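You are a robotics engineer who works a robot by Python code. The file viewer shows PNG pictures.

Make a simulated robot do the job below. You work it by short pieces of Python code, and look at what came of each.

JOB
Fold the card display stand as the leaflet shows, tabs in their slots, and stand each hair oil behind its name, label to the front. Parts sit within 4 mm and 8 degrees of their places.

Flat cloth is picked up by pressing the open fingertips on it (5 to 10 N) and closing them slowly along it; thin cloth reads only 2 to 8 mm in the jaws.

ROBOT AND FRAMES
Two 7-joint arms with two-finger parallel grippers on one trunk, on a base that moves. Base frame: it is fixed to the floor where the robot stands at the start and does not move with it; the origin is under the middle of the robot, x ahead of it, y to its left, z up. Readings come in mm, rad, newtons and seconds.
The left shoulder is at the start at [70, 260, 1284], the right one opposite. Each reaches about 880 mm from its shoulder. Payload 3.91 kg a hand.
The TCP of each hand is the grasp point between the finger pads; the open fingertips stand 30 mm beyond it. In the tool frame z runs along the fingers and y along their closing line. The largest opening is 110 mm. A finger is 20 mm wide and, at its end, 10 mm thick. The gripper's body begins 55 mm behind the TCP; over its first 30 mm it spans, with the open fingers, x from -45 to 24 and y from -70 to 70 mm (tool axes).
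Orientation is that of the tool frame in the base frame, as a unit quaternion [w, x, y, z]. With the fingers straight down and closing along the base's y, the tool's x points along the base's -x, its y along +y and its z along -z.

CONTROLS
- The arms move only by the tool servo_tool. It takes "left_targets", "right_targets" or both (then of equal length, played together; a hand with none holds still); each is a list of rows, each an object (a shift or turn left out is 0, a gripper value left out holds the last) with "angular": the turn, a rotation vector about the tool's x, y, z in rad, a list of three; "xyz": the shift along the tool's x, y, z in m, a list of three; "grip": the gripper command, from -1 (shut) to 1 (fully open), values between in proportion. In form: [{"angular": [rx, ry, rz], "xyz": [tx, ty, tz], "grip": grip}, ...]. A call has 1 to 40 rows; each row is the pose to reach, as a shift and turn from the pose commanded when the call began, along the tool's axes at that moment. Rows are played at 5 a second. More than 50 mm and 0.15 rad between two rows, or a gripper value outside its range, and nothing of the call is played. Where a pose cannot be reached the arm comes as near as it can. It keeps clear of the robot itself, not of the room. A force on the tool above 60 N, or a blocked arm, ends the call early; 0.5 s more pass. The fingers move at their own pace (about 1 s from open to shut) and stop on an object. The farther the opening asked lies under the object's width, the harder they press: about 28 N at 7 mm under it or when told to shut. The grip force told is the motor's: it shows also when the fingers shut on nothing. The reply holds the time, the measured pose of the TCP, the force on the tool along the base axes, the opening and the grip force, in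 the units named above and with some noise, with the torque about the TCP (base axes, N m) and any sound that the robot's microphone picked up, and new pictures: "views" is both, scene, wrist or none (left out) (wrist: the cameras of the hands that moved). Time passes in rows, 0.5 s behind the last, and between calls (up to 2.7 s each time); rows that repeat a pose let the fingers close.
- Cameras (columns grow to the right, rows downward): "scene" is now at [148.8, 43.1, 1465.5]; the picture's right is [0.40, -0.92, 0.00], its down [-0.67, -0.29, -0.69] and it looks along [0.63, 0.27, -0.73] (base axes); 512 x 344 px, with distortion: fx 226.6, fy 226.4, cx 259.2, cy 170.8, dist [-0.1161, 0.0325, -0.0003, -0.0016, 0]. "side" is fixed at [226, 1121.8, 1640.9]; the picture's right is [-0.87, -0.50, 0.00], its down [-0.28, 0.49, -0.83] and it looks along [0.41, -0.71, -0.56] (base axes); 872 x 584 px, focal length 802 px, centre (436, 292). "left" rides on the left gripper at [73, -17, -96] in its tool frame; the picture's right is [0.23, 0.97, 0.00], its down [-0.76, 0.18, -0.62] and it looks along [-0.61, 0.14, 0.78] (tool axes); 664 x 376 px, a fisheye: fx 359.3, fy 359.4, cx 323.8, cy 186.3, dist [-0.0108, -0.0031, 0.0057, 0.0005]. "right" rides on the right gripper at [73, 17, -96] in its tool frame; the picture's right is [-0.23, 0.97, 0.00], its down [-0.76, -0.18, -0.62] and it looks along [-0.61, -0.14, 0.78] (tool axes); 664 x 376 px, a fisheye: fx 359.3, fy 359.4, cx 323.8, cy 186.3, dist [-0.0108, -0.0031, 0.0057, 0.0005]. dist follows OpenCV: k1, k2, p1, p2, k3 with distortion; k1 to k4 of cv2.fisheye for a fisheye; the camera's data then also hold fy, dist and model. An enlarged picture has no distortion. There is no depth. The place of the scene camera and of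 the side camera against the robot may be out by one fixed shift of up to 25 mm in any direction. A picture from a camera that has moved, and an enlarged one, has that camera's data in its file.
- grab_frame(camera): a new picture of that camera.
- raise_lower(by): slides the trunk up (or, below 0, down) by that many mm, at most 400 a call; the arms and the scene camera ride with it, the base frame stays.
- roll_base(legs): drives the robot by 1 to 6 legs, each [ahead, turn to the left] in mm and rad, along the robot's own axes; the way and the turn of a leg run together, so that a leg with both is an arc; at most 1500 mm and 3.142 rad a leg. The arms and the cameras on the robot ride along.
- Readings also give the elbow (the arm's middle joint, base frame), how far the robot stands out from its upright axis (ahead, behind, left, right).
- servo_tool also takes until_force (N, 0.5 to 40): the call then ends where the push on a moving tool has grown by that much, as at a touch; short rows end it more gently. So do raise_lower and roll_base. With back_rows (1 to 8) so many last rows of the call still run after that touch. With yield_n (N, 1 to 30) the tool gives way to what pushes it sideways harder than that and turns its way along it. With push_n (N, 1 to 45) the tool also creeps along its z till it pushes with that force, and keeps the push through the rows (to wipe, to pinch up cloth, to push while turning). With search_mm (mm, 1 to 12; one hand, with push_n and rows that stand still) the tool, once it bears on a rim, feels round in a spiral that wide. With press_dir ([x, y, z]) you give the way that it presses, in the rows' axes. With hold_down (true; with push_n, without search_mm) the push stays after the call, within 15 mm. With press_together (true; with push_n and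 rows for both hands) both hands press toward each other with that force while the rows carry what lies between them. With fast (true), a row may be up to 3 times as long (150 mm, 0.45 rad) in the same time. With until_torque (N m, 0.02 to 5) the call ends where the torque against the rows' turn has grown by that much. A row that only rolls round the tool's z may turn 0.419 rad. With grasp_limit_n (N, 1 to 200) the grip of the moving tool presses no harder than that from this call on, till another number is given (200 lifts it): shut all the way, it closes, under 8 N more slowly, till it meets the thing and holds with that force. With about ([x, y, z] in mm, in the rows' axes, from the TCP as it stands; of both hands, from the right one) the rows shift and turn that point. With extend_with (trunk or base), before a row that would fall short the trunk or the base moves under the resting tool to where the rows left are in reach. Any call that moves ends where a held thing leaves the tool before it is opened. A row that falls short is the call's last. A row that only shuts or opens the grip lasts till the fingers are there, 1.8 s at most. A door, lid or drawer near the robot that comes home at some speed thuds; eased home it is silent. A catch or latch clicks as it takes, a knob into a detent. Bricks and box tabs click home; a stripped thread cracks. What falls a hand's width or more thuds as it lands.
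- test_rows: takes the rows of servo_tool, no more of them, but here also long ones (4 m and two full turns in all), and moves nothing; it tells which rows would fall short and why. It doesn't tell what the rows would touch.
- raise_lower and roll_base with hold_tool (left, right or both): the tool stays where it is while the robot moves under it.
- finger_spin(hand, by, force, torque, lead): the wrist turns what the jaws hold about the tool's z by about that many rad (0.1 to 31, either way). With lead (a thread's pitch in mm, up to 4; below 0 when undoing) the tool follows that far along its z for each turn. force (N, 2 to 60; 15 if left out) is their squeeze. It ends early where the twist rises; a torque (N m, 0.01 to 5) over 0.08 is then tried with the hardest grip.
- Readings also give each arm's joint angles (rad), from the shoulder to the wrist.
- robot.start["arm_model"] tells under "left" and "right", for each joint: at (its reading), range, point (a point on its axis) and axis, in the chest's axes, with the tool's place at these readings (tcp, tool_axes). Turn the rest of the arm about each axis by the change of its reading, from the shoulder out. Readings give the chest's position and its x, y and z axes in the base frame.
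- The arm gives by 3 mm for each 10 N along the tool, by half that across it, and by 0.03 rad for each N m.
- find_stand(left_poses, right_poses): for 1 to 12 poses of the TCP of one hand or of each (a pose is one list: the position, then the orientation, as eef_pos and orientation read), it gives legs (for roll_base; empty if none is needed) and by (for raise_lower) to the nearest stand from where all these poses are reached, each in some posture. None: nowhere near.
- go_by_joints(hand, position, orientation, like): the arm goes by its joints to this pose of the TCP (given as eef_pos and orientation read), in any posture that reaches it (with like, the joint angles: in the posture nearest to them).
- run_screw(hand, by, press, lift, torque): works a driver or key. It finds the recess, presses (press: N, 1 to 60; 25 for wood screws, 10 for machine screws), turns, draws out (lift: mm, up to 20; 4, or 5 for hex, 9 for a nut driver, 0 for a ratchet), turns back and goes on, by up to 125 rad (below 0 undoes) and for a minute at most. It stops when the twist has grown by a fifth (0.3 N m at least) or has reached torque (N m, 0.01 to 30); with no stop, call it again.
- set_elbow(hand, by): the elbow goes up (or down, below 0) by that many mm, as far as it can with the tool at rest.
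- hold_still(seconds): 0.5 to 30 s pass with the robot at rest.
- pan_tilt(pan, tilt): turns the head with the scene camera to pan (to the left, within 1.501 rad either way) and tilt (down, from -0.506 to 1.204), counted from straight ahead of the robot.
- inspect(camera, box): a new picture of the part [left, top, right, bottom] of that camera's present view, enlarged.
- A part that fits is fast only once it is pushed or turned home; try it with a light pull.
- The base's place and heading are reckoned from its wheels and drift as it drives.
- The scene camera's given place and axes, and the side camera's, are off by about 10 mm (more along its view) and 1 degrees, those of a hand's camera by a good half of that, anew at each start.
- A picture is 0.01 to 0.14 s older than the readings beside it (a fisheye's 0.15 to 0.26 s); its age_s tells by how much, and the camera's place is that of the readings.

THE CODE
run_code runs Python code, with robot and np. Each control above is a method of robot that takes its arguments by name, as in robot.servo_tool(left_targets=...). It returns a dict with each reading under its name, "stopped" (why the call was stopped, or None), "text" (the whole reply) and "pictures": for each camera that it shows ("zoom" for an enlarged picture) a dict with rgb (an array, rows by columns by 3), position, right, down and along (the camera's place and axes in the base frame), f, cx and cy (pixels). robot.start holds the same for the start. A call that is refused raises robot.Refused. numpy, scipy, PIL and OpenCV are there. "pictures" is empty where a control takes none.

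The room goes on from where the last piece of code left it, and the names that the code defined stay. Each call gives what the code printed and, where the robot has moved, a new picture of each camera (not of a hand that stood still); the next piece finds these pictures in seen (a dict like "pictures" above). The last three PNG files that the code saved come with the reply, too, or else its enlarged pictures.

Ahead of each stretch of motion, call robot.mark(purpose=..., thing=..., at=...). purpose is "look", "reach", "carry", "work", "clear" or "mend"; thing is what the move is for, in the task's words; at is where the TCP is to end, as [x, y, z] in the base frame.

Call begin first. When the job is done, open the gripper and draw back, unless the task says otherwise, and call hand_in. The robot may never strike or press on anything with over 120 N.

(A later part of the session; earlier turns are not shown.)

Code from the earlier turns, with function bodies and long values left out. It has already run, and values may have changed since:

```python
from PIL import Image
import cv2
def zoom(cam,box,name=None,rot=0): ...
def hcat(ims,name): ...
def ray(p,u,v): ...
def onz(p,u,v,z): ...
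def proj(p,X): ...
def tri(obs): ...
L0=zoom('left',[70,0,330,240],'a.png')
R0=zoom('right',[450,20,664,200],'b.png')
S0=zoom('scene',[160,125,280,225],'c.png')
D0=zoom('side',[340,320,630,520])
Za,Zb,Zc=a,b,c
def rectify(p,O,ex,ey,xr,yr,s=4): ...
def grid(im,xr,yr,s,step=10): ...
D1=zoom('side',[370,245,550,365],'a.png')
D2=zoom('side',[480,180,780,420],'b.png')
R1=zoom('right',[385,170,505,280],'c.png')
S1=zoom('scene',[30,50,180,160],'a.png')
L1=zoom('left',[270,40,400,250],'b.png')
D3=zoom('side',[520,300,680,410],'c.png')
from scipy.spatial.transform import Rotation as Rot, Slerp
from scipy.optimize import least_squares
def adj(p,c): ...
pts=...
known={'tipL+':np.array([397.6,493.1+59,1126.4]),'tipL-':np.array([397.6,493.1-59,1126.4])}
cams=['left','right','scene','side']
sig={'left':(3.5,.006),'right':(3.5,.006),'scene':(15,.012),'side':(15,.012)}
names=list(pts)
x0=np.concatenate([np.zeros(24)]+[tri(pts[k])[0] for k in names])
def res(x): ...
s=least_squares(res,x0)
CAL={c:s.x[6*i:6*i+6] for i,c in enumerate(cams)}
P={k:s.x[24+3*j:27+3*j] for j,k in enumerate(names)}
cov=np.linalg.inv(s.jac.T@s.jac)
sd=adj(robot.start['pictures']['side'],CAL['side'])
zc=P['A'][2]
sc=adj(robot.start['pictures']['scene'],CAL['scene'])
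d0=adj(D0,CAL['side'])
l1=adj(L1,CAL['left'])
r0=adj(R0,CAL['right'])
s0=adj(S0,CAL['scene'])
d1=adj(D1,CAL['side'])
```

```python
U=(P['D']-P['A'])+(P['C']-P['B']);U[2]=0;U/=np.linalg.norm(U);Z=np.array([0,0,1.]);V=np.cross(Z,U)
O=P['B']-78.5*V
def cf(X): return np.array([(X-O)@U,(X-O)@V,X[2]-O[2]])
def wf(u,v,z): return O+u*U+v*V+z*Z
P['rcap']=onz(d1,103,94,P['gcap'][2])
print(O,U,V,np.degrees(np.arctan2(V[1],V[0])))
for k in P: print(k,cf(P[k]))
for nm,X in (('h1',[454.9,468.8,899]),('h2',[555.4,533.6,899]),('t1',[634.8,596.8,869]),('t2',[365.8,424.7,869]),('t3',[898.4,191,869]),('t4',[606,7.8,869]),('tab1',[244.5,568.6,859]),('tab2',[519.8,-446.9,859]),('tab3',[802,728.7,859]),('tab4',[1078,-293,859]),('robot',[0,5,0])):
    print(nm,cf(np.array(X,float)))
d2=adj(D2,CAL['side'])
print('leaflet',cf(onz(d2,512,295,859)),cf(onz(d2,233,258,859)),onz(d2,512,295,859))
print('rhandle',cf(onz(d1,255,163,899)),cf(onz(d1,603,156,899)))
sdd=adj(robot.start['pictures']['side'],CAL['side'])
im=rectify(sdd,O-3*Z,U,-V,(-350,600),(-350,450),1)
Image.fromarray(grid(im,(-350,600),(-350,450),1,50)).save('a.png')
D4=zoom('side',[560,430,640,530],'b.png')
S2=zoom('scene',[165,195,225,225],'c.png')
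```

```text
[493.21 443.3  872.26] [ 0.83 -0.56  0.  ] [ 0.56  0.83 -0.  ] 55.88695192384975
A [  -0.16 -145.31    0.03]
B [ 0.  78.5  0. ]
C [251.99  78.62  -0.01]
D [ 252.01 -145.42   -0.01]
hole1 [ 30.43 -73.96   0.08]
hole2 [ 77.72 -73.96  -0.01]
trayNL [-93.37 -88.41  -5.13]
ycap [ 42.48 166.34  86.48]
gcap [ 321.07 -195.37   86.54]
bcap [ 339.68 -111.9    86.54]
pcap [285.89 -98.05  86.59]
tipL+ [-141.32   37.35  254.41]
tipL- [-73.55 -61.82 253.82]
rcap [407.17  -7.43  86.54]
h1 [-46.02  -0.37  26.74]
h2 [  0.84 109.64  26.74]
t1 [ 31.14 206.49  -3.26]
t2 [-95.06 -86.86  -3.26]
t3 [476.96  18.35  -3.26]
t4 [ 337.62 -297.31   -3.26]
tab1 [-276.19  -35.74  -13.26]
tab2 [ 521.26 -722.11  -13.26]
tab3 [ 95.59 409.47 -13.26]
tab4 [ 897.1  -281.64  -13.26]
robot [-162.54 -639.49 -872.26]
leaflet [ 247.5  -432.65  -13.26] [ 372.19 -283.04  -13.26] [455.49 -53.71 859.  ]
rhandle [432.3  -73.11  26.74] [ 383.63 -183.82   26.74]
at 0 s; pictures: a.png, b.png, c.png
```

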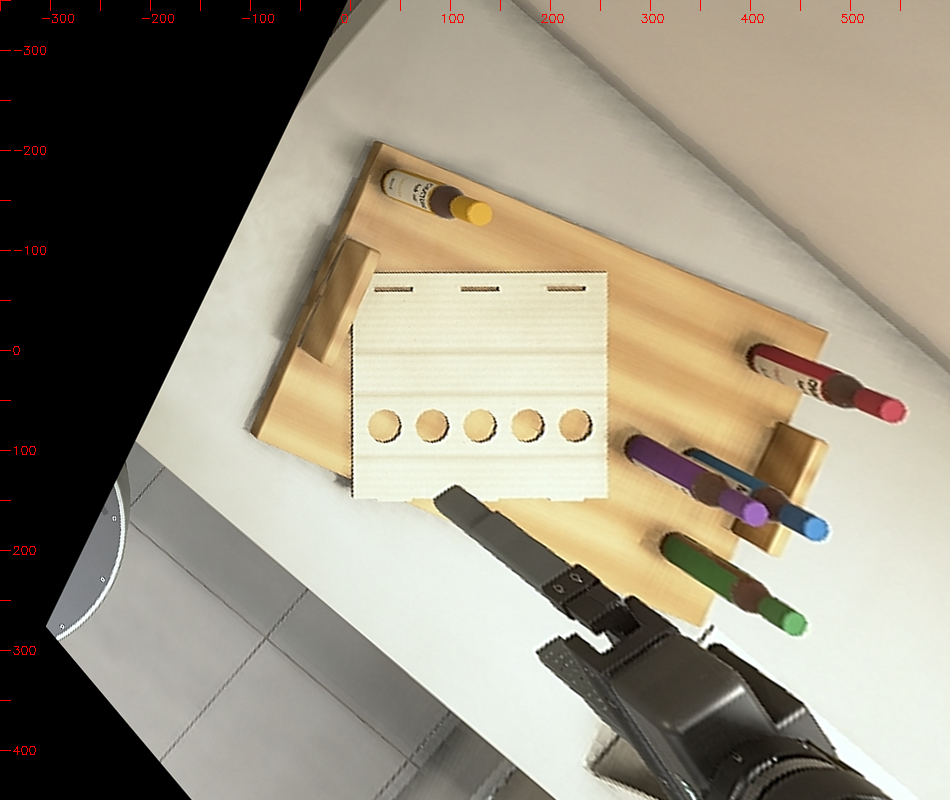

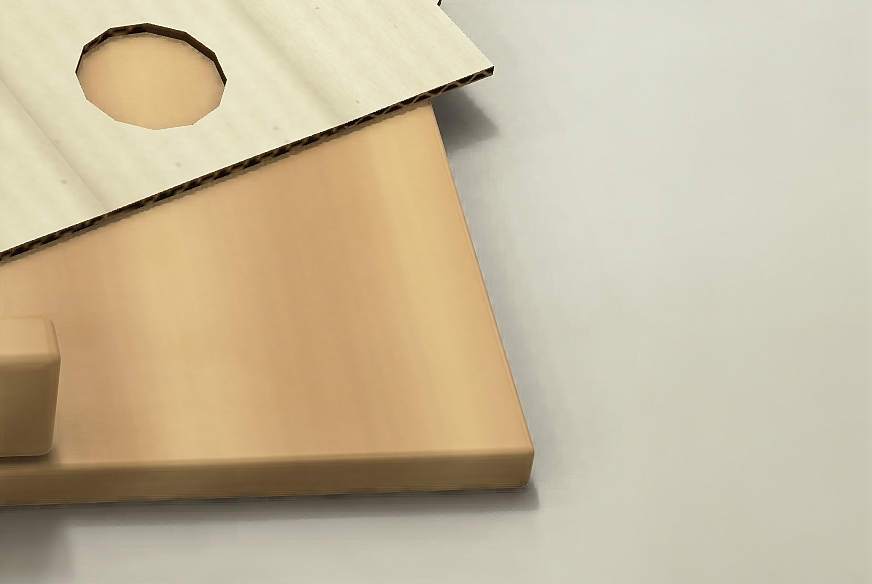

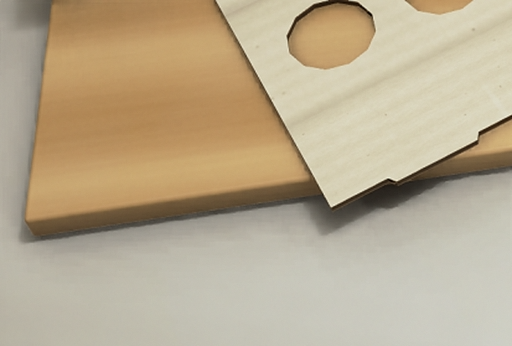

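```python
def quat2R(q): return Rot.from_quat([q[1],q[2],q[3],q[0]]).as_matrix()
def R2quat(R):
    q=Rot.from_matrix(R).as_quat();return [float(q[3]),float(q[0]),float(q[1]),float(q[2])]
def boxedges(lo,hi):
    E=[]
    for a in range(3):
        b,c=[i for i in range(3) if i!=a]
        for x in (lo[b],hi[b]):
            for y in (lo[c],hi[c]):
                p=np.zeros(3);q=np.zeros(3);p[b]=q[b]=x;p[c]=q[c]=y;p[a]=lo[a];q[a]=hi[a];E.append(np.array([p,q]))
    return E
def circ(r,z,c=(0,0)):
    t=np.linspace(0,2*np.pi,49);return np.stack([c[0]+r*np.cos(t),c[1]+r*np.sin(t),0*t+z],1)
def draw(p,lines,col=(255,0,0),im=None,s=1):
    if im is None: im=cv2.resize(p['rgb'],None,fx=s,fy=s,interpolation=cv2.INTER_CUBIC)
    for l in lines:
        l=np.array(l,float)
        if len(l)==2: l=np.linspace(l[0],l[1],12)
        uv=(proj(p,l)+.5)*s-.5
        cv2.polylines(im,[np.round(np.clip(uv,-1e4,1e4)*16).astype(np.int32)],False,col,1,cv2.LINE_AA,4)
    return im
T=np.array(robot.start['left_eef_pos']);Rl=quat2R(robot.start['left_orientation'])
ml=boxedges((-20,-55,-100),(20,55,-55))+boxedges((-10,55,-55),(10,65,30))+boxedges((-10,-65,-55),(10,-55,30))
ml2=[circ(40,-120),circ(50,-190),circ(3,-96,(73,-17))]+boxedges((-45,-25,-100),(-20,25,-65))
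for nm,cam,box,s in (('a.png','side',[500,80,780,410],2),('b.png','scene',[20,0,170,150],3)):
    p=adj(zoom(cam,box),CAL[cam]);p['rgb']=(255*(p['rgb']/255.)**.6).astype(np.uint8)
    im=draw(p,[T+l@Rl.T for l in ml],s=s);im=draw(p,[T+l@Rl.T for l in ml2],(0,255,0),im,s)
    w=im.shape[1];Image.fromarray(im[:,w//5:w*4//5]).save(nm)
```

```text
at 0 s; pictures: a.png, b.png
```

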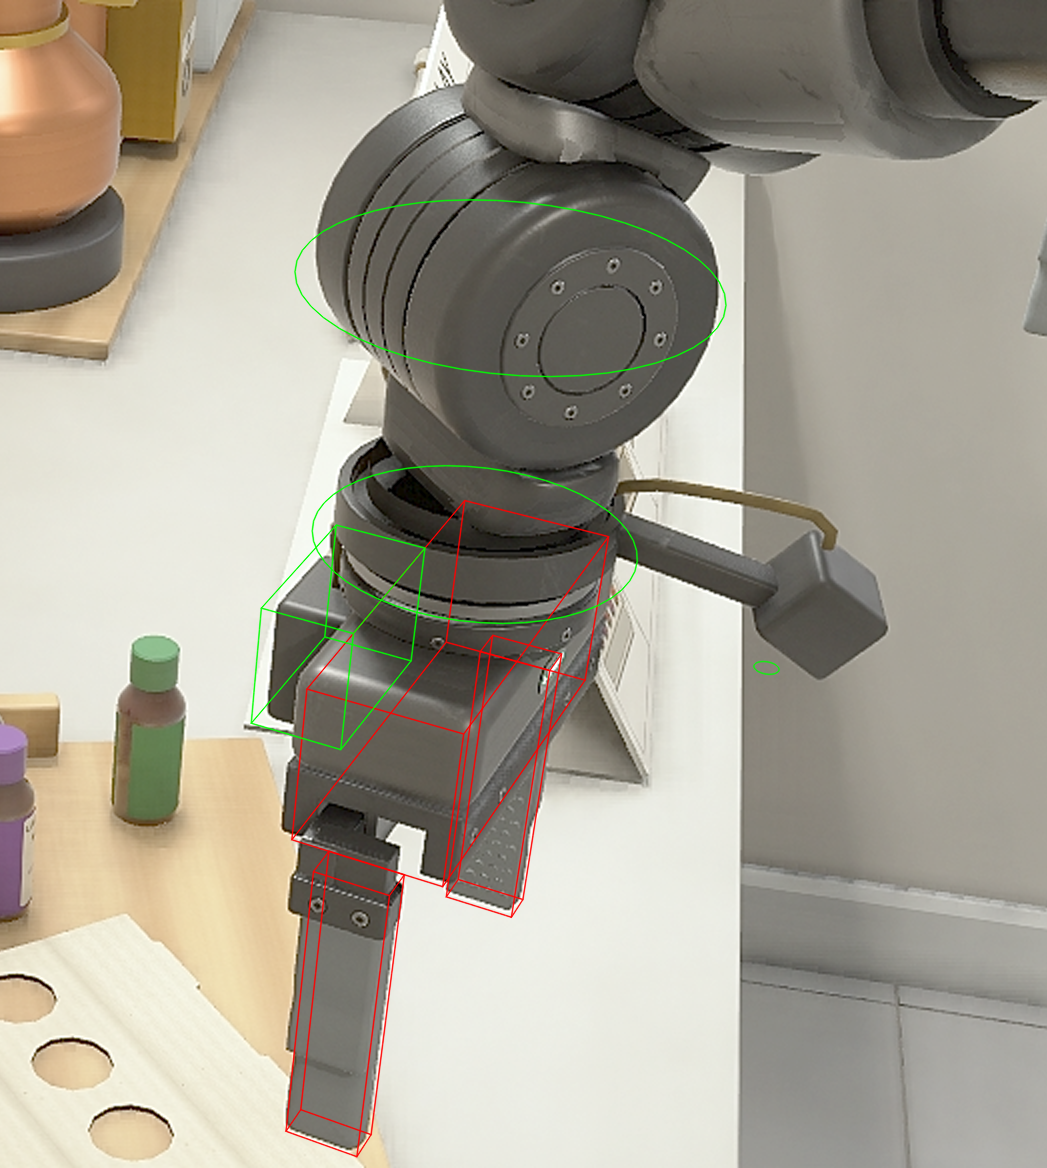

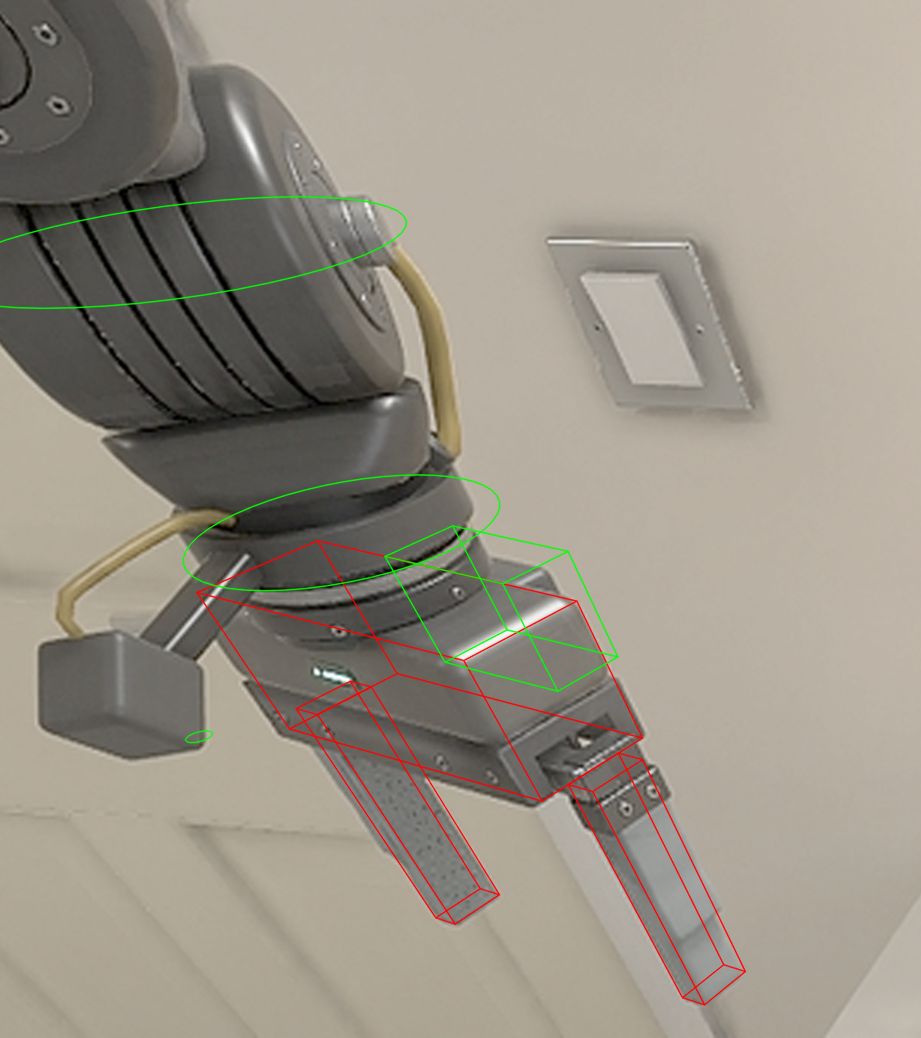

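```python
AM=robot.start['arm_model']
def rotm(a,t):
    K=np.array([[0,-a[2],a[1]],[a[2],0,-a[0]],[-a[1],a[0],0]]);return np.eye(3)+np.sin(t)*K+(1-np.cos(t))*K@K
ARM={h:dict(at=np.array(m['at']),rng=np.array(m['range']),pt=np.array(m['point']),ax=np.array(m['axis'])/np.linalg.norm(m['axis'],axis=1)[:,None],tcp=np.array(m['tcp']),R=np.array(m['tool_axes']).T) for h,m in AM.items()}
def fk(h,q,ch):
    m=ARM[h];R=ch[1].copy();t=ch[0].copy();ps=[];axs=[]
    for i in range(7):
        ps.append(R@m['pt'][i]+t);axs.append(R@m['ax'][i])
        Ri=rotm(m['ax'][i],q[i]-m['at'][i]);t=t+R@(m['pt'][i]-Ri@m['pt'][i]);R=R@Ri
    return R@m['tcp']+t,R@m['R'],np.array(ps),np.array(axs)
def ik(h,p,R,q0,ch,it=60,null=0.0):
    q=np.array(q0,float);rg=ARM[h]['rng'];mid=rg.mean(1);hw=(rg[:,1]-rg[:,0])/2
    for k in range(it):
        pp,RR,ps,axs=fk(h,q,ch)
        e=np.concatenate([(p-pp)/300,Rot.from_matrix(R@RR.T).as_rotvec()])
        if np.linalg.norm(e)<2e-4 and (null==0 or k>it//2): break
        J=np.concatenate([np.cross(axs,pp-ps).T/300,axs.T])
        Ji=J.T@np.linalg.inv(J@J.T+1e-3*np.eye(6))
        dq=Ji@e
        if null and k<=it//2: dq+=(np.eye(7)-Ji@J)@(-null*((q-mid)/hw)**5)
        n=np.abs(dq).max()
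        if n>.3: dq*=.3/n
        q=np.clip(q+dq,rg[:,0]+.01,rg[:,1]-.01)
    pp,RR,ps,axs=fk(h,q,ch)
    return q,np.linalg.norm(p-pp),np.linalg.norm(Rot.from_matrix(R@RR.T).as_rotvec()),ps
def chest(x,y,hd,z): return (np.array([x,y,z],float),rotm(Z,hd))
ch0=(np.array(robot.start['chest position']),np.array(robot.start['chest axes']).T)
for h in ('left','right'): print(fk(h,robot.start[h+'_joint angles'],ch0)[0],robot.start[h+'_eef_pos'])
rr=adj(robot.start['pictures']['right'],CAL['right'])
print('leaflet near-left foot',onz(sc,333,248,858),onz(rr,288,115,858),'near-right foot',onz(sc,484,262,858))
a=zoom('side',[520,60,700,320],'a.png');Dl=adj(a,CAL['side'])
for zz in (150,250,350):
    Q=np.array([onz(sdd,*q,zz) for q in ((716,582),(750,561),(800,553),(870,563))])
    print(zz,np.linalg.norm(Q[:,:2],axis=1))
ll=adj(robot.start['pictures']['left'],CAL['left'])
print('left wall foot',onz(ll,450,89,0),onz(ll,600,97,0),onz(sc,30,195,0),onz(sc,115,210,0))
```

```text
[ 397.76  492.55 1156.35] [397.6, 493.1, 1156.4]
[ 315.4    27.98 1214.31] [315.1, 29.5, 1213.7]
leaflet near-left foot [461.02 -54.73 858.  ] [459.55 -55.26 858.  ] near-right foot [ 571.66 -468.74  858.  ]
150 [283.83 301.73 323.21 355.39]
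250 [252.79 242.3  238.72 255.55]
350 [247.76 206.62 167.   156.32]
left wall foot [ 722.51 1066.82    0.  ] [ 500.72 1826.35    0.  ] [ 359.   2269.21    0.  ] [ 565.8  1431.74    0.  ]
at 0 s; pictures: a.png
```

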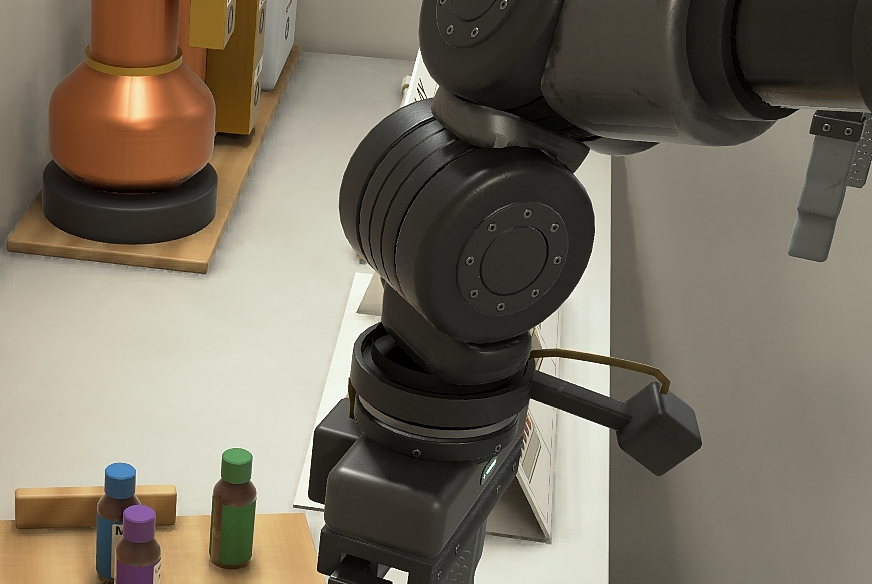

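```python
rad=np.radians
TN=np.array([np.cos(rad(15.3)),np.sin(rad(15.3)),0]);TT=np.cross(Z,TN);TC=np.array([244.5,568.6,857.3])
o,d=ray(sc,420,145);t=((np.array([551,-27,0])-o)@TN)/(d@TN);print('leaflet top',o+t*d)
L1_,L2_,L3_=42.5,62.5,40.5
def dirp(phi): return -np.cos(rad(phi))*V+np.sin(rad(phi))*Z
def chain(t1,t2,t3):
    h1=wf(0,0,-1.5);h2=h1+L1_*dirp(t1);h3=h2+L2_*dirp(t1+t2);return h1,h2,h3,h3+L3_*dirp(t1+t2+t3)
def frame(x,z):
    z=z/np.linalg.norm(z);x=x-z*(x@z);x/=np.linalg.norm(x);return np.stack([x,np.cross(z,x),z],1)
def leftpose(t1,t2,t3,s=16,depth=17,t=0):
    h3=chain(t1,t2,t3)[2];d=dirp(t1+t2+t3)
    R=frame(-d,np.cos(rad(t))*U+np.sin(rad(t))*d)
    return h3+s*d+depth*U-30*R[:,2],R
def scoop(t1,a,r,depth,w,lift=0):
    d=dirp(t1);n=dirp(t1+90)
    R=frame(-d,np.cos(rad(a))*U-np.sin(rad(a))*n)
    tip=wf(0,0,-1.5)+r*d-1.5*n+depth*R[:,2]+lift*Z
    return tip+w/2*R[:,1]*np.sign(R[:,1]@n)-30*R[:,2],R
def holder(v=31,d=11,t=42,z=0):
    R=frame(Z.copy(),-np.cos(rad(t))*U-np.sin(rad(t))*Z)
    return wf(252-d,v,z)+10*R[:,0]-30*R[:,2],R
LP=[scoop(0,30,143,4,25),scoop(15,25,135,10,20),scoop(30,15,128,15,15),scoop(50,0,121,17,10)]+[leftpose(*a) for a in ((75,0,0),(105,0,0),(90,40,0),(70,90,0),(70,80,40),(70,70,80),(70,70,105),(75,85,105),(85,82,105))]
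RP=[holder(z=60),holder()]
def segd(a,b,c,d):
    s=np.linspace(0,1,12)[:,None];A=a+(b-a)*s;e=d-c;t=np.clip((A-c)@e/(e@e),0,1)[:,None];return np.linalg.norm(A-c-t*e,axis=1).min()
LA=np.array([551,-27,1150.]);LB=LA-430*TT
def marg(h,q): rg=ARM[h]['rng'];return np.minimum(q-rg[:,0],rg[:,1]-q)
rng=np.random.default_rng(0)
def pathik(h,PP,ch,seeds):
    best=None
    for q in seeds:
        qs=[];ok=True;m=9;pss=[]
        for p,R in PP:
            q,ep,er,ps=ik(h,p,R,q,ch,40,0.15)
            if ep>2 or er>.01: ok=False;break
            qs.append(q);pss.append(ps);m=min(m,marg(h,q).min())
        if ok and (best is None or m>best[0]): best=(m,np.array(qs),np.array(pss))
    return best
qL=np.array(robot.start['left_joint angles']);qR=np.array(robot.start['right_joint angles'])
sL=[np.array([0.3,1.0,0.3,1.5,0,0,x]) for x in (-2,2)];sR=[np.array([0.8,.8,-0.3,1.3,0,0,0])]
import time;t0=time.time()
for (x,y,hd,z) in ((60,80,56,1284),(60,80,56,1150),(10,280,45,1284),(10,280,45,1150),(10,280,30,1200),(-25,400,30,1200),(-25,400,45,1200)):
    ch=chest(x,y,rad(hd),z)
    bl=pathik('left',LP,ch,sL);br=pathik('right',RP,ch,sR)
    print((x,y,hd,z),'edge',round((TC-[x,y,0])@TN))
    if bl: print('  L',round(bl[0],2),bl[1][0],bl[1][5],bl[1][-1],bl[2][-1][3])
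    if br: print('  R',round(br[0],2),br[1][-1],br[2][-1][3],round(segd(br[2][-1][1],br[2][-1][3],LA,LB)),round(segd(br[2][-1][3],br[2][-1][4],LA,LB)))
print(time.time()-t0)
```

```text
leaflet top [ 582.31 -141.45 1162.4 ]
(60, 80, 56, 1284) edge 307
(60, 80, 56, 1150) edge 307
  L 0.01 [ 0.89  0.18 -1.09  1.93 -0.97 -0.37 -0.39] [ 0.98  0.12 -0.92  1.32 -0.69  0.32  1.08] [ 0.89 -0.3   0.3   0.54 -1.45 -0.41  2.97] [138.96 475.88 945.46]
(10, 280, 45, 1284) edge 302
  L 0.03 [ 0.61  0.01 -1.49  1.73 -0.28 -0.67 -0.81] [ 0.58  0.02 -0.97  1.43 -0.44  0.04  0.77] [ 0.43 -0.37 -0.01  0.87 -1.13 -0.21  2.83] [ 96.53 539.25 976.31]
  R 0.15 [ 1.1   0.73 -2.27  0.31  1.01  1.66 -1.51] [ 590.65  161.28 1130.85] 187 193
(10, 280, 45, 1150) edge 302
  R 0.01 [ 1.38  0.86 -2.26  0.59  1.45  1.81 -0.9 ] [ 616.86  134.63 1081.29] 173 188
(10, 280, 30, 1200) edge 302
  R 0.13 [ 1.39  0.42 -2.43  0.35  0.5   1.71 -1.83] [ 565.87  144.91 1112.  ] 171 177
(-25, 400, 30, 1200) edge 304
(-25, 400, 45, 1200) edge 304
  R 0.07 [ 1.25  0.99 -2.24  0.45  0.97  1.87 -1.57] [ 571.34  199.27 1109.28] 231 231
1.0417344570159912
at 0 s; pictures: none, as the robot has not moved
```

```python
def allik(h,p,R,ch,n=12):
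    out=[];rg=ARM[h]['rng']
    for k in range(n):
        q0=rg[:,0]+(rg[:,1]-rg[:,0])*rng.uniform(.1,.9,7)
        q,ep,er,ps=ik(h,p,R,q0,ch,60,0.2)
        if ep<1 and er<.01: out.append((marg(h,q).min(),q,ps))
    out.sort(key=lambda a:-a[0]);u=[]
    for o in out:
        if all(np.abs(o[1]-x[1]).max()>.6 for x in u): u.append(o)
    return u
t0=time.time()
for (x,y,hd,z) in ((30,190,45,1200),(30,190,60,1200),(5,280,45,1200),(5,280,60,1200),(5,280,60,1080),(-25,400,45,1200),(-25,400,60,1200),(-25,400,60,1080),(-50,500,45,1150)):
    ch=chest(x,y,rad(hd),z)
    print((x,y,hd,z))
    for o in allik('left',*LP[-1],ch)[:2]:
        b=pathik('left',LP[::-1],ch,[o[1]])
        print('  L',round(o[0],2),o[1],o[2][3], None if b is None else (round(b[0],2),b[1][-1],b[2][:,3,2].min().round()))
    for o in allik('right',*RP[-1],ch)[:2]:
        print('  R',round(o[0],2),o[1],o[2][3],round(segd(o[2][1],o[2][3],LA,LB)),round(segd(o[2][3],o[2][4],LA,LB)))
print(time.time()-t0)
```

```text
(30, 190, 45, 1200)
  L 0.65 [ 1.06  0.25 -1.73  1.36  0.26  0.28 -1.98] [  80.42  697.46 1013.62] None
  L 0.54 [ 0.73  0.17 -0.98  1.35 -0.46  0.25 -2.47] [ 54.07 636.91 929.21] None
  R 0.16 [ 1.66  0.74 -2.41  0.98 -0.45  1.26 -2.58] [ 641.21   94.61 1202.53] 123 160
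  R 0.09 [ 1.26  0.64 -2.28  0.37  1.38  1.68 -0.95] [ 619.44  120.1  1084.61] 137 175
(30, 190, 60, 1200)
  L 0.29 [ 1.01 -0.11 -1.59  1.01 -0.02  0.51 -2.1 ] [  59.75  618.94 1002.74] None
  R 0.17 [ 1.78  1.18 -2.4   1.2  -0.75  1.11 -2.82] [ 668.92   91.12 1211.41] 140 178
  R 0.04 [ 1.39  1.14 -1.68  0.95 -1.43  0.93  2.97] [ 668.27  111.37 1162.65] 143 182
(5, 280, 45, 1200)
  L 0.5 [ 0.97  0.1  -1.64  1.37  0.17  0.14 -2.1 ] [ 86.7  738.35 983.82] None
  R 0.17 [ 1.26  0.81 -2.25  0.46  1.3   1.76 -1.13] [ 604.14  146.29 1097.35] 177 189
(5, 280, 60, 1200)
  L 0.17 [ 0.93 -0.23 -1.56  1.04 -0.06  0.36 -2.19] [ 60.56 664.08 984.85] None
  R 0.05 [-1.11  1.98 -0.14  1.17  0.54  1.27 -2.08] [ 640.16  162.11 1238.71] 215 227
(5, 280, 60, 1080)
  L 0.23 [ 1.16 -0.17 -1.57  1.32 -0.03  0.14 -1.95] [ 66.78 714.31 934.32] None
  R 0.48 [-0.67  2.07 -0.51  1.26  0.84  1.36 -1.73] [ 622.29  148.92 1194.55] 189 195
  R 0.08 [-0.84  1.98  0.28  1.1  -1.33  1.34  2.92] [ 632.16  157.92 1163.66] 195 202
(-25, 400, 45, 1200)
  L 0.25 [ 0.8  -0.15 -1.48  1.27  0.05  0.02 -2.32] [ 90.8  761.73 944.99] None
  L 0.1 [ 0.46 -0.3  -0.82  1.23 -0.53 -0.09 -2.89] [ 60.46 664.68 892.06] None
  R 0.19 [ 1.29  1.   -2.33  0.5   0.94  1.82 -1.62] [ 572.99  196.21 1118.62] 226 226
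(-25, 400, 60, 1200)
  R 0.18 [ 0.9   1.38 -1.95  0.61  1.17  1.83 -1.49] [ 588.22  209.69 1127.52] 241 241
  R 0.11 [-1.04  1.81 -0.21  0.97  0.36  1.5  -2.34] [ 599.13  222.15 1216.6 ] 262 262
(-25, 400, 60, 1080)
  R 0.41 [-0.37  1.96 -0.75  1.13  0.34  1.6  -2.27] [ 578.9   207.61 1185.94] 239 239
  R 0.26 [-0.8   2.05 -0.36  0.95 -1.02  1.74  2.74] [ 600.22  278.65 1172.18] 310 310
(-50, 500, 45, 1150)
  L 0.02 [ 0.97 -0.38 -1.74  1.18  0.26 -0.16 -2.08] [130.72 810.9  952.92] None
  R 0.01 [ 1.4   1.1  -2.43  0.37  0.54  2.   -2.08] [ 545.18  263.35 1094.79] 296 292
3.41146183013916
at 0 s; pictures: none, as the robot has not moved
```

```python
def fork(t1,a,u=10,r=133,w=20,lift=0):
    # tip of the lower finger's inner face lies under the card at radius r
    d=dirp(t1);n=dirp(t1+90);R=frame(-U,-dirp(a))
    tip=wf(u,0,-1.5)+r*d-1.5*n+lift*Z
    return tip+w/2*R[:,1]-30*R[:,2],R
def down(u,v,z,x=None):
    return wf(u,v,z+30),frame(-U if x is None else x,-Z)
LP=[fork(0,35),fork(35,35),fork(70,70),fork(100,95),down(126,-90,135),down(126,0,120),down(126,33,45),down(126,32,5)]
RP=[holder(t=40,d=10,z=60),holder(t=40,d=10)]
LA=np.array([551,-27,1163.]);LB=LA-430*TT;LF=np.array([643,0,858.])
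def leafd(ps): return min(segd(ps[i],ps[j],a,b) for i,j in ((1,3),(3,4),(4,5)) for a,b in ((LA,LB),(LA,LF)))
t0=time.time()
for s_ in (100,180,260):
  for hd in (35,50,65):
    for z in (1284,1200,1120):
        c=np.array([0,0,0.])+ (386-320)*TN+s_*TT
        ch=chest(c[0],c[1],rad(hd),z)
        bl=pathik('left',LP,ch,[qL,np.array([0.8,.8,-0.8,1.5,0,0,0])])
        br=pathik('right',RP,ch,[qR,np.array([1.66,0.74,-2.41,0.98,-0.45,1.26,-2.58])])
        print(c[:2].round(),hd,z,'L',None if not bl else (round(bl[0],2),bl[1][0],bl[1][-1]),'R',None if not br else (round(br[0],2),br[1][-1],round(leafd(br[2][-1]))))
print(time.time()-t0)
```

```text
[ 37. 114.] 35 1284 L None R None
[ 37. 114.] 35 1200 L None R None
[ 37. 114.] 35 1120 L None R (np.float64(0.17), array([ 1.6 ,  0.32, -2.39,  0.54,  0.03,  1.55, -2.  ]), 76)
[ 37. 114.] 50 1284 L None R (np.float64(0.24), array([ 1.37,  0.66, -2.32,  0.7 , -0.15,  1.31, -2.37]), 114)
[ 37. 114.] 50 1200 L None R (np.float64(0.23), array([ 1.61,  0.74, -2.33,  0.93, -0.4 ,  1.26, -2.48]), 84)
[ 37. 114.] 50 1120 L None R (np.float64(0.2), array([ 1.8 ,  0.78, -2.36,  1.04, -0.55,  1.27, -2.49]), 66)
[ 37. 114.] 65 1284 L None R (np.float64(0.29), array([ 1.4 ,  1.11, -2.24,  1.02, -0.36,  1.14, -2.59]), 142)
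[ 37. 114.] 65 1200 L None R (np.float64(0.21), array([ 1.68,  1.2 , -2.25,  1.16, -0.74,  1.1 , -2.75]), 102)
[ 37. 114.] 65 1120 L None R (np.float64(0.14), array([ 1.95,  1.22, -2.31,  1.21, -1.  ,  1.11, -2.82]), 86)
[ 16. 191.] 35 1284 L None R None
[ 16. 191.] 35 1200 L None R (np.float64(0.12), array([ 1.43,  0.4 , -2.42,  0.42,  0.16,  1.61, -2.05]), 129)
[ 16. 191.] 35 1120 L None R (np.float64(0.1), array([ 1.67,  0.47, -2.47,  0.69,  0.02,  1.55, -2.1 ]), 107)
[ 16. 191.] 50 1284 L None R (np.float64(0.16), array([ 1.39,  0.79, -2.4 ,  0.76, -0.1 ,  1.35, -2.42]), 154)
[ 16. 191.] 50 1200 L None R (np.float64(0.11), array([ 1.66,  0.86, -2.46,  0.98, -0.38,  1.31, -2.56]), 128)
[ 16. 191.] 50 1120 L None R (np.float64(0.01), array([ 1.89,  0.88, -2.52,  1.08, -0.55,  1.34, -2.6 ]), 112)
[ 16. 191.] 65 1284 L None R (np.float64(0.13), array([ 1.42,  1.22, -2.36,  1.02, -0.33,  1.23, -2.68]), 185)
[ 16. 191.] 65 1200 L None R None
[ 16. 191.] 65 1120 L None R None
[ -5. 268.] 35 1284 L None R None
[ -5. 268.] 35 1200 L None R (np.float64(0.03), array([ 1.39,  0.51, -2.41,  0.37,  0.34,  1.71, -1.98]), 168)
[ -5. 268.] 35 1120 L None R None
[ -5. 268.] 50 1284 L None R (np.float64(0.03), array([ 1.36,  0.9 , -2.48,  0.72,  0.11,  1.44, -2.35]), 192)
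[ -5. 268.] 50 1200 L None R None
[ -5. 268.] 50 1120 L None R None
[ -5. 268.] 65 1284 L None R None
[ -5. 268.] 65 1200 L None R None
[ -5. 268.] 65 1120 L None R None
1.1963822841644287
at 0 s; pictures: none, as the robot has not moved
```

```python
def fork(t1,a,psi,u,r,w=20,lift=0):
    # lower finger's inner tip edge lies under the card at (u, radius r); a = tilt against the card
    Rc=rotm(U,-rad(t1))
    R=Rc@rotm(Z,-rad(psi))@frame(-U,-dirp(a))
    tip=wf(u,0,-1.5)+r*dirp(t1)+(lift-1.5)*dirp(t1+90)
    return tip+w/2*R[:,1]-30*R[:,2],R
t0=time.time()
for psi in (55,80):
 LP=[fork(0,35,psi,7,141),fork(35,15,psi*.8,10,138),fork(70,5,psi*.4,12,135),fork(100,0,0,12,133),down(126,-90,135),down(126,0,120),down(126,33,45),down(126,32,5)]
 for s_,e_ in ((100,320),(170,320),(110,345)):
  for hd in (50,60,70):
    for z in (1330,1284,1230):
        c=(386-e_)*TN+s_*TT
        ch=chest(c[0],c[1],rad(hd),z)
        bl=pathik('left',LP,ch,[qL,np.array([0.8,.8,-0.8,1.5,0,0,0])])
        br=pathik('right',RP,ch,[qR,np.array([1.66,0.74,-2.41,0.98,-0.45,1.26,-2.58])]) if psi==55 else None
        print(psi,c[:2].round(),hd,z,'L',None if not bl else (float(round(bl[0],2)),bl[1][0],bl[1][-1]),'R',None if not br else (float(round(br[0],2)),br[1][-1],round(leafd(br[2][-1]))))
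print(time.time()-t0)
```

```text
55 [ 37. 114.] 50 1330 L None R (0.28, array([ 1.18,  0.56, -2.29,  0.4 ,  0.09,  1.43, -2.21]), 128)
55 [ 37. 114.] 50 1284 L None R (0.24, array([ 1.37,  0.66, -2.32,  0.7 , -0.15,  1.31, -2.37]), 114)
55 [ 37. 114.] 50 1230 L None R (0.23, array([ 1.53,  0.72, -2.33,  0.87, -0.33,  1.26, -2.45]), 94)
55 [ 37. 114.] 60 1330 L None R (0.32, array([ 1.25,  0.9 , -2.24,  0.79, -0.13,  1.23, -2.44]), 151)
55 [ 37. 114.] 60 1284 L None R (0.29, array([ 1.4 ,  0.97, -2.26,  0.94, -0.33,  1.18, -2.55]), 133)
55 [ 37. 114.] 60 1230 L None R (0.25, array([ 1.57,  1.03, -2.27,  1.06, -0.53,  1.15, -2.63]), 107)
55 [ 37. 114.] 70 1330 L None R (0.33, array([ 1.17,  1.18, -2.17,  0.96, -0.13,  1.16, -2.5 ]), 174)
55 [ 37. 114.] 70 1284 L None R (0.21, array([ 1.36,  1.25, -2.18,  1.08, -0.42,  1.12, -2.66]), 152)
55 [ 37. 114.] 70 1230 L None R (0.11, array([ 1.56,  1.31, -2.18,  1.16, -0.73,  1.08, -2.8 ]), 124)
55 [ 19. 181.] 50 1330 L None R (0.22, array([ 1.19,  0.69, -2.32,  0.5 ,  0.12,  1.43, -2.26]), 160)
55 [ 19. 181.] 50 1284 L None R (0.17, array([ 1.39,  0.78, -2.39,  0.76, -0.11,  1.34, -2.42]), 149)
55 [ 19. 181.] 50 1230 L None R (0.14, array([ 1.57,  0.83, -2.42,  0.92, -0.3 ,  1.31, -2.52]), 131)
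55 [ 19. 181.] 60 1330 L None R (0.26, array([ 1.23,  1.  , -2.3 ,  0.81, -0.04,  1.29, -2.46]), 184)
55 [ 19. 181.] 60 1284 L None R (0.19, array([ 1.43,  1.07, -2.36,  0.96, -0.29,  1.24, -2.61]), 168)
55 [ 19. 181.] 60 1230 L None R (0.13, array([ 1.63,  1.12, -2.4 ,  1.07, -0.54,  1.22, -2.73]), 147)
55 [ 19. 181.] 70 1330 L None R (0.2, array([ 1.11,  1.26, -2.22,  0.94,  0.  ,  1.24, -2.49]), 208)
55 [ 19. 181.] 70 1284 L None R (0.01, array([ 1.38,  1.34, -2.29,  1.06, -0.41,  1.21, -2.75]), 190)
55 [ 19. 181.] 70 1230 L None R None
55 [ 11. 117.] 50 1330 L None R None
55 [ 11. 117.] 50 1284 L None R (0.22, array([ 1.23,  0.57, -2.29,  0.32,  0.12,  1.55, -2.14]), 128)
55 [ 11. 117.] 50 1230 L None R (0.18, array([ 1.47,  0.68, -2.39,  0.67, -0.11,  1.41, -2.29]), 105)
55 [ 11. 117.] 60 1330 L None R (0.3, array([ 1.14,  0.83, -2.23,  0.53,  0.1 ,  1.4 , -2.26]), 150)
55 [ 11. 117.] 60 1284 L None R (0.25, array([ 1.36,  0.92, -2.32,  0.77, -0.14,  1.31, -2.41]), 138)
55 [ 11. 117.] 60 1230 L None R (0.19, array([ 1.56,  0.98, -2.37,  0.92, -0.36,  1.28, -2.53]), 119)
55 [ 11. 117.] 70 1330 L None R (0.28, array([ 1.1 ,  1.12, -2.17,  0.77,  0.04,  1.29, -2.37]), 174)
55 [ 11. 117.] 70 1284 L None R (0.19, array([ 1.35,  1.2 , -2.29,  0.94, -0.23,  1.25, -2.54]), 159)
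55 [ 11. 117.] 70 1230 L None R (0.11, array([ 1.61,  1.26, -2.35,  1.03, -0.58,  1.22, -2.74]), 139)
80 [ 37. 114.] 50 1330 L None R None
80 [ 37. 114.] 50 1284 L None R None
80 [ 37. 114.] 50 1230 L None R None
80 [ 37. 114.] 60 1330 L None R None
80 [ 37. 114.] 60 1284 L None R None
80 [ 37. 114.] 60 1230 L None R None
80 [ 37. 114.] 70 1330 L None R None
80 [ 37. 114.] 70 1284 L None R None
80 [ 37. 114.] 70 1230 L None R None
80 [ 19. 181.] 50 1330 L None R None
80 [ 19. 181.] 50 1284 L None R None
80 [ 19. 181.] 50 1230 L None R None
80 [ 19. 181.] 60 1330 L None R None
80 [ 19. 181.] 60 1284 L None R None
80 [ 19. 181.] 60 1230 L None R None
80 [ 19. 181.] 70 1330 L None R None
80 [ 19. 181.] 70 1284 L None R None
80 [ 19. 181.] 70 1230 L None R None
80 [ 11. 117.] 50 1330 L None R None
80 [ 11. 117.] 50 1284 L None R None
80 [ 11. 117.] 50 1230 L None R None
80 [ 11. 117.] 60 1330 L None R None
80 [ 11. 117.] 60 1284 L None R None
80 [ 11. 117.] 60 1230 L None R None
80 [ 11. 117.] 70 1330 L None R None
80 [ 11. 117.] 70 1284 L None R None
80 [ 11. 117.] 70 1230 L None R None
2.1951658725738525
at 0 s; pictures: none, as the robot has not moved
```

```python
for (x,y,hd,z) in ((28,150,52,1284),(28,150,52,1230),(19,181,50,1284)):
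    ch=chest(x,y,rad(hd),z);print(x,y,hd,z)
    for i,(p,R) in enumerate(LP):
        o=allik('left',p,R,ch,10)
        print('  ',i,round(np.linalg.norm(p-190*R[:,2]-ch[0]-ch[1]@[70,260,0])),[(float(round(a[0],2)),a[1],a[2][3].round()) for a in o[:2]])
```

```text
28 150 52 1284
   0 485 [(0.51, array([ 0.92,  0.11, -1.69,  1.77, -0.29, -0.62, -0.45]), array([  43.,  607., 1051.])), (0.14, array([ 0.09, -0.27, -0.49,  1.71, -1.  , -0.98, -1.34]), array([ -7., 342., 927.]))]
   1 459 [(0.56, array([ 0.88,  0.16, -1.47,  1.88, -0.35, -0.64,  0.13]), array([  24.,  614., 1045.])), (0.39, array([ 0.43, -0.02, -0.85,  1.85, -0.82, -0.77, -0.23]), array([ -3., 485., 949.]))]
   2 509 [(0.28, array([ 1.48, -0.12, -1.58,  1.59, -1.03, -0.39,  1.52]), array([ 154.,  611., 1250.]))]
   3 691 []
   4 686 []
   5 735 []
   6 765 []
   7 773 []
28 150 52 1230
   0 456 [(0.5, array([ 0.86,  0.1 , -1.43,  1.88, -0.59, -0.72, -0.38]), array([ 40., 598., 986.]))]
   1 434 [(0.54, array([ 1.21,  0.14, -1.7 ,  1.97, -0.28, -0.67,  0.47]), array([  68.,  657., 1094.]))]
   2 501 [(0.28, array([ 1.63, -0.12, -1.58,  1.63, -1.05, -0.29,  1.63]), array([ 155.,  610., 1251.]))]
   3 688 []
   4 684 []
   5 732 []
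   6 756 []
   7 762 []
19 181 50 1284
   0 485 [(0.46, array([ 0.96,  0.06, -1.78,  1.77, -0.21, -0.69, -0.39]), array([  69.,  630., 1060.])), (0.33, array([ 0.28, -0.07, -0.9 ,  1.75, -0.7 , -0.87, -1.08]), array([-18., 463., 928.]))]
   1 457 [(0.52, array([ 0.89,  0.12, -1.54,  1.89, -0.27, -0.72,  0.14]), array([  44.,  638., 1047.])), (0.37, array([ 0.41, -0.03, -0.91,  1.86, -0.71, -0.83, -0.27]), array([ -0., 506., 945.]))]
   2 507 [(0.25, array([ 1.46, -0.16, -1.56,  1.59, -1.08, -0.45,  1.58]), array([ 169.,  625., 1244.]))]
   3 687 []
   4 692 []
   5 737 []
   6 765 []
   7 774 []
at 0 s; pictures: none, as the robot has not moved
```

```python
O0=O.copy()
O=O0+8*U-35*V
def holderL(v=30,d=10,t=40,z=0):
    R=frame(Z.copy(),np.cos(rad(t))*U-np.sin(rad(t))*Z)
    return wf(d,v,z)+10*R[:,0]-30*R[:,2],R
FL=np.diag([-1.,-1,1])
def forkR(*a,**k):
    p,R=fork(*a,**k);return p,R@FL
def vert(xy,z,hdg): return np.array([xy[0],xy[1],z]),frame(np.array([np.cos(rad(hdg)),np.sin(rad(hdg)),0]),-Z)
LP=[holderL(t=60,v=65,d=2),holderL()]
for psi,flip in ((10,1),(-25,1),(10,0),(-25,0)):
 F=forkR if flip else fork;xx=U if flip else -U
 RP=[F(0,35,psi,45,138),F(35,15,psi*.8,45,135),F(70,5,psi*.4,45,133),F(100,0,0,45,133),down(100,-90,135,xx),down(100,0,120,xx),down(110,33,45,xx),down(110,32,5,xx)]
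 for s_,e_ in ((70,320),(170,320),(270,320)):
  for hd in (15,28):
    for z in (1284,):
        c=(386-e_)*TN+s_*TT
        ch=chest(c[0],c[1],rad(hd),z)
        bl=pathik('left',LP,ch,[qL]) if (psi,flip)==(10,1) else None
        br=pathik('right',RP[::-1],ch,[qR,np.array([1.66,0.74,-2.41,0.98,-0.45,1.26,-2.58]),np.array([1.66,0.3,-1.5,1.5,-1,0.5,1.5])])
        sh=ch[0]+ch[1]@[70,260,0]
        print(psi,flip,c[:2].round(),hd,'y',round(np.linalg.norm(sh-[622,557,1160])),'L',None if not bl else (float(round(bl[0],2)),bl[1][-1]),'R',None if not br else (float(round(br[0],2)),br[1][-1],br[1][0],round(min(leafd(x) for x in br[2]))))
```

```text
10 1 [45. 85.] 15 y 624 L None R None
10 1 [45. 85.] 28 y 682 L None R None
10 1 [ 19. 181.] 15 y 625 L None R None
10 1 [ 19. 181.] 28 y 684 L None R (0.08, array([ 1.26,  0.32, -2.26,  2.3 , -0.89, -1.7 ,  1.35]), array([ 1.54,  0.08, -2.  ,  1.15, -1.16,  0.15,  0.62]), 87)
10 1 [ -8. 278.] 15 y 641 L None R (0.13, array([-0.23,  0.12, -0.09,  2.26, -0.74, -0.94, -1.11]), array([ 1.54, -0.03, -2.03,  1.01, -1.16,  0.21,  0.38]), 121)
10 1 [ -8. 278.] 28 y 701 L None R None
-25 1 [45. 85.] 15 y 624 L None R None
-25 1 [45. 85.] 28 y 682 L None R None
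-25 1 [ 19. 181.] 15 y 625 L None R None
-25 1 [ 19. 181.] 28 y 684 L None R (0.2, array([ 0.62,  0.93, -1.45,  2.21, -0.06, -0.57, -0.67]), array([ 1.54,  0.08, -2.  ,  1.15, -1.16,  0.15,  0.62]), 28)
-25 1 [ -8. 278.] 15 y 641 L None R (0.16, array([ 0.79,  0.95, -1.49,  2.09, -0.26, -0.27, -0.62]), array([ 1.48, -0.02, -1.88,  0.96, -1.27,  0.1 ,  0.29]), 96)
-25 1 [ -8. 278.] 28 y 701 L None R (0.15, array([ 0.6 ,  1.2 , -1.5 ,  2.22,  0.02, -0.3 , -0.71]), array([ 1.56,  0.35, -1.98,  1.4 , -1.16,  0.06,  0.58]), 79)
10 0 [45. 85.] 15 y 624 L None R None
10 0 [45. 85.] 28 y 682 L None R None
10 0 [ 19. 181.] 15 y 625 L None R None
10 0 [ 19. 181.] 28 y 684 L None R (0.08, array([ 1.28,  0.3 , -2.3 ,  2.3 , -0.85, -1.7 , -1.79]), array([ 1.61,  0.05, -2.16,  1.19, -1.03,  0.24, -2.43]), 94)
10 0 [ -8. 278.] 15 y 641 L None R None
10 0 [ -8. 278.] 28 y 701 L None R None
-25 0 [45. 85.] 15 y 624 L None R None
-25 0 [45. 85.] 28 y 682 L None R None
-25 0 [ 19. 181.] 15 y 625 L None R None
-25 0 [ 19. 181.] 28 y 684 L None R None
-25 0 [ -8. 278.] 15 y 641 L None R None
-25 0 [ -8. 278.] 28 y 701 L None R None
at 0 s; pictures: none, as the robot has not moved
```

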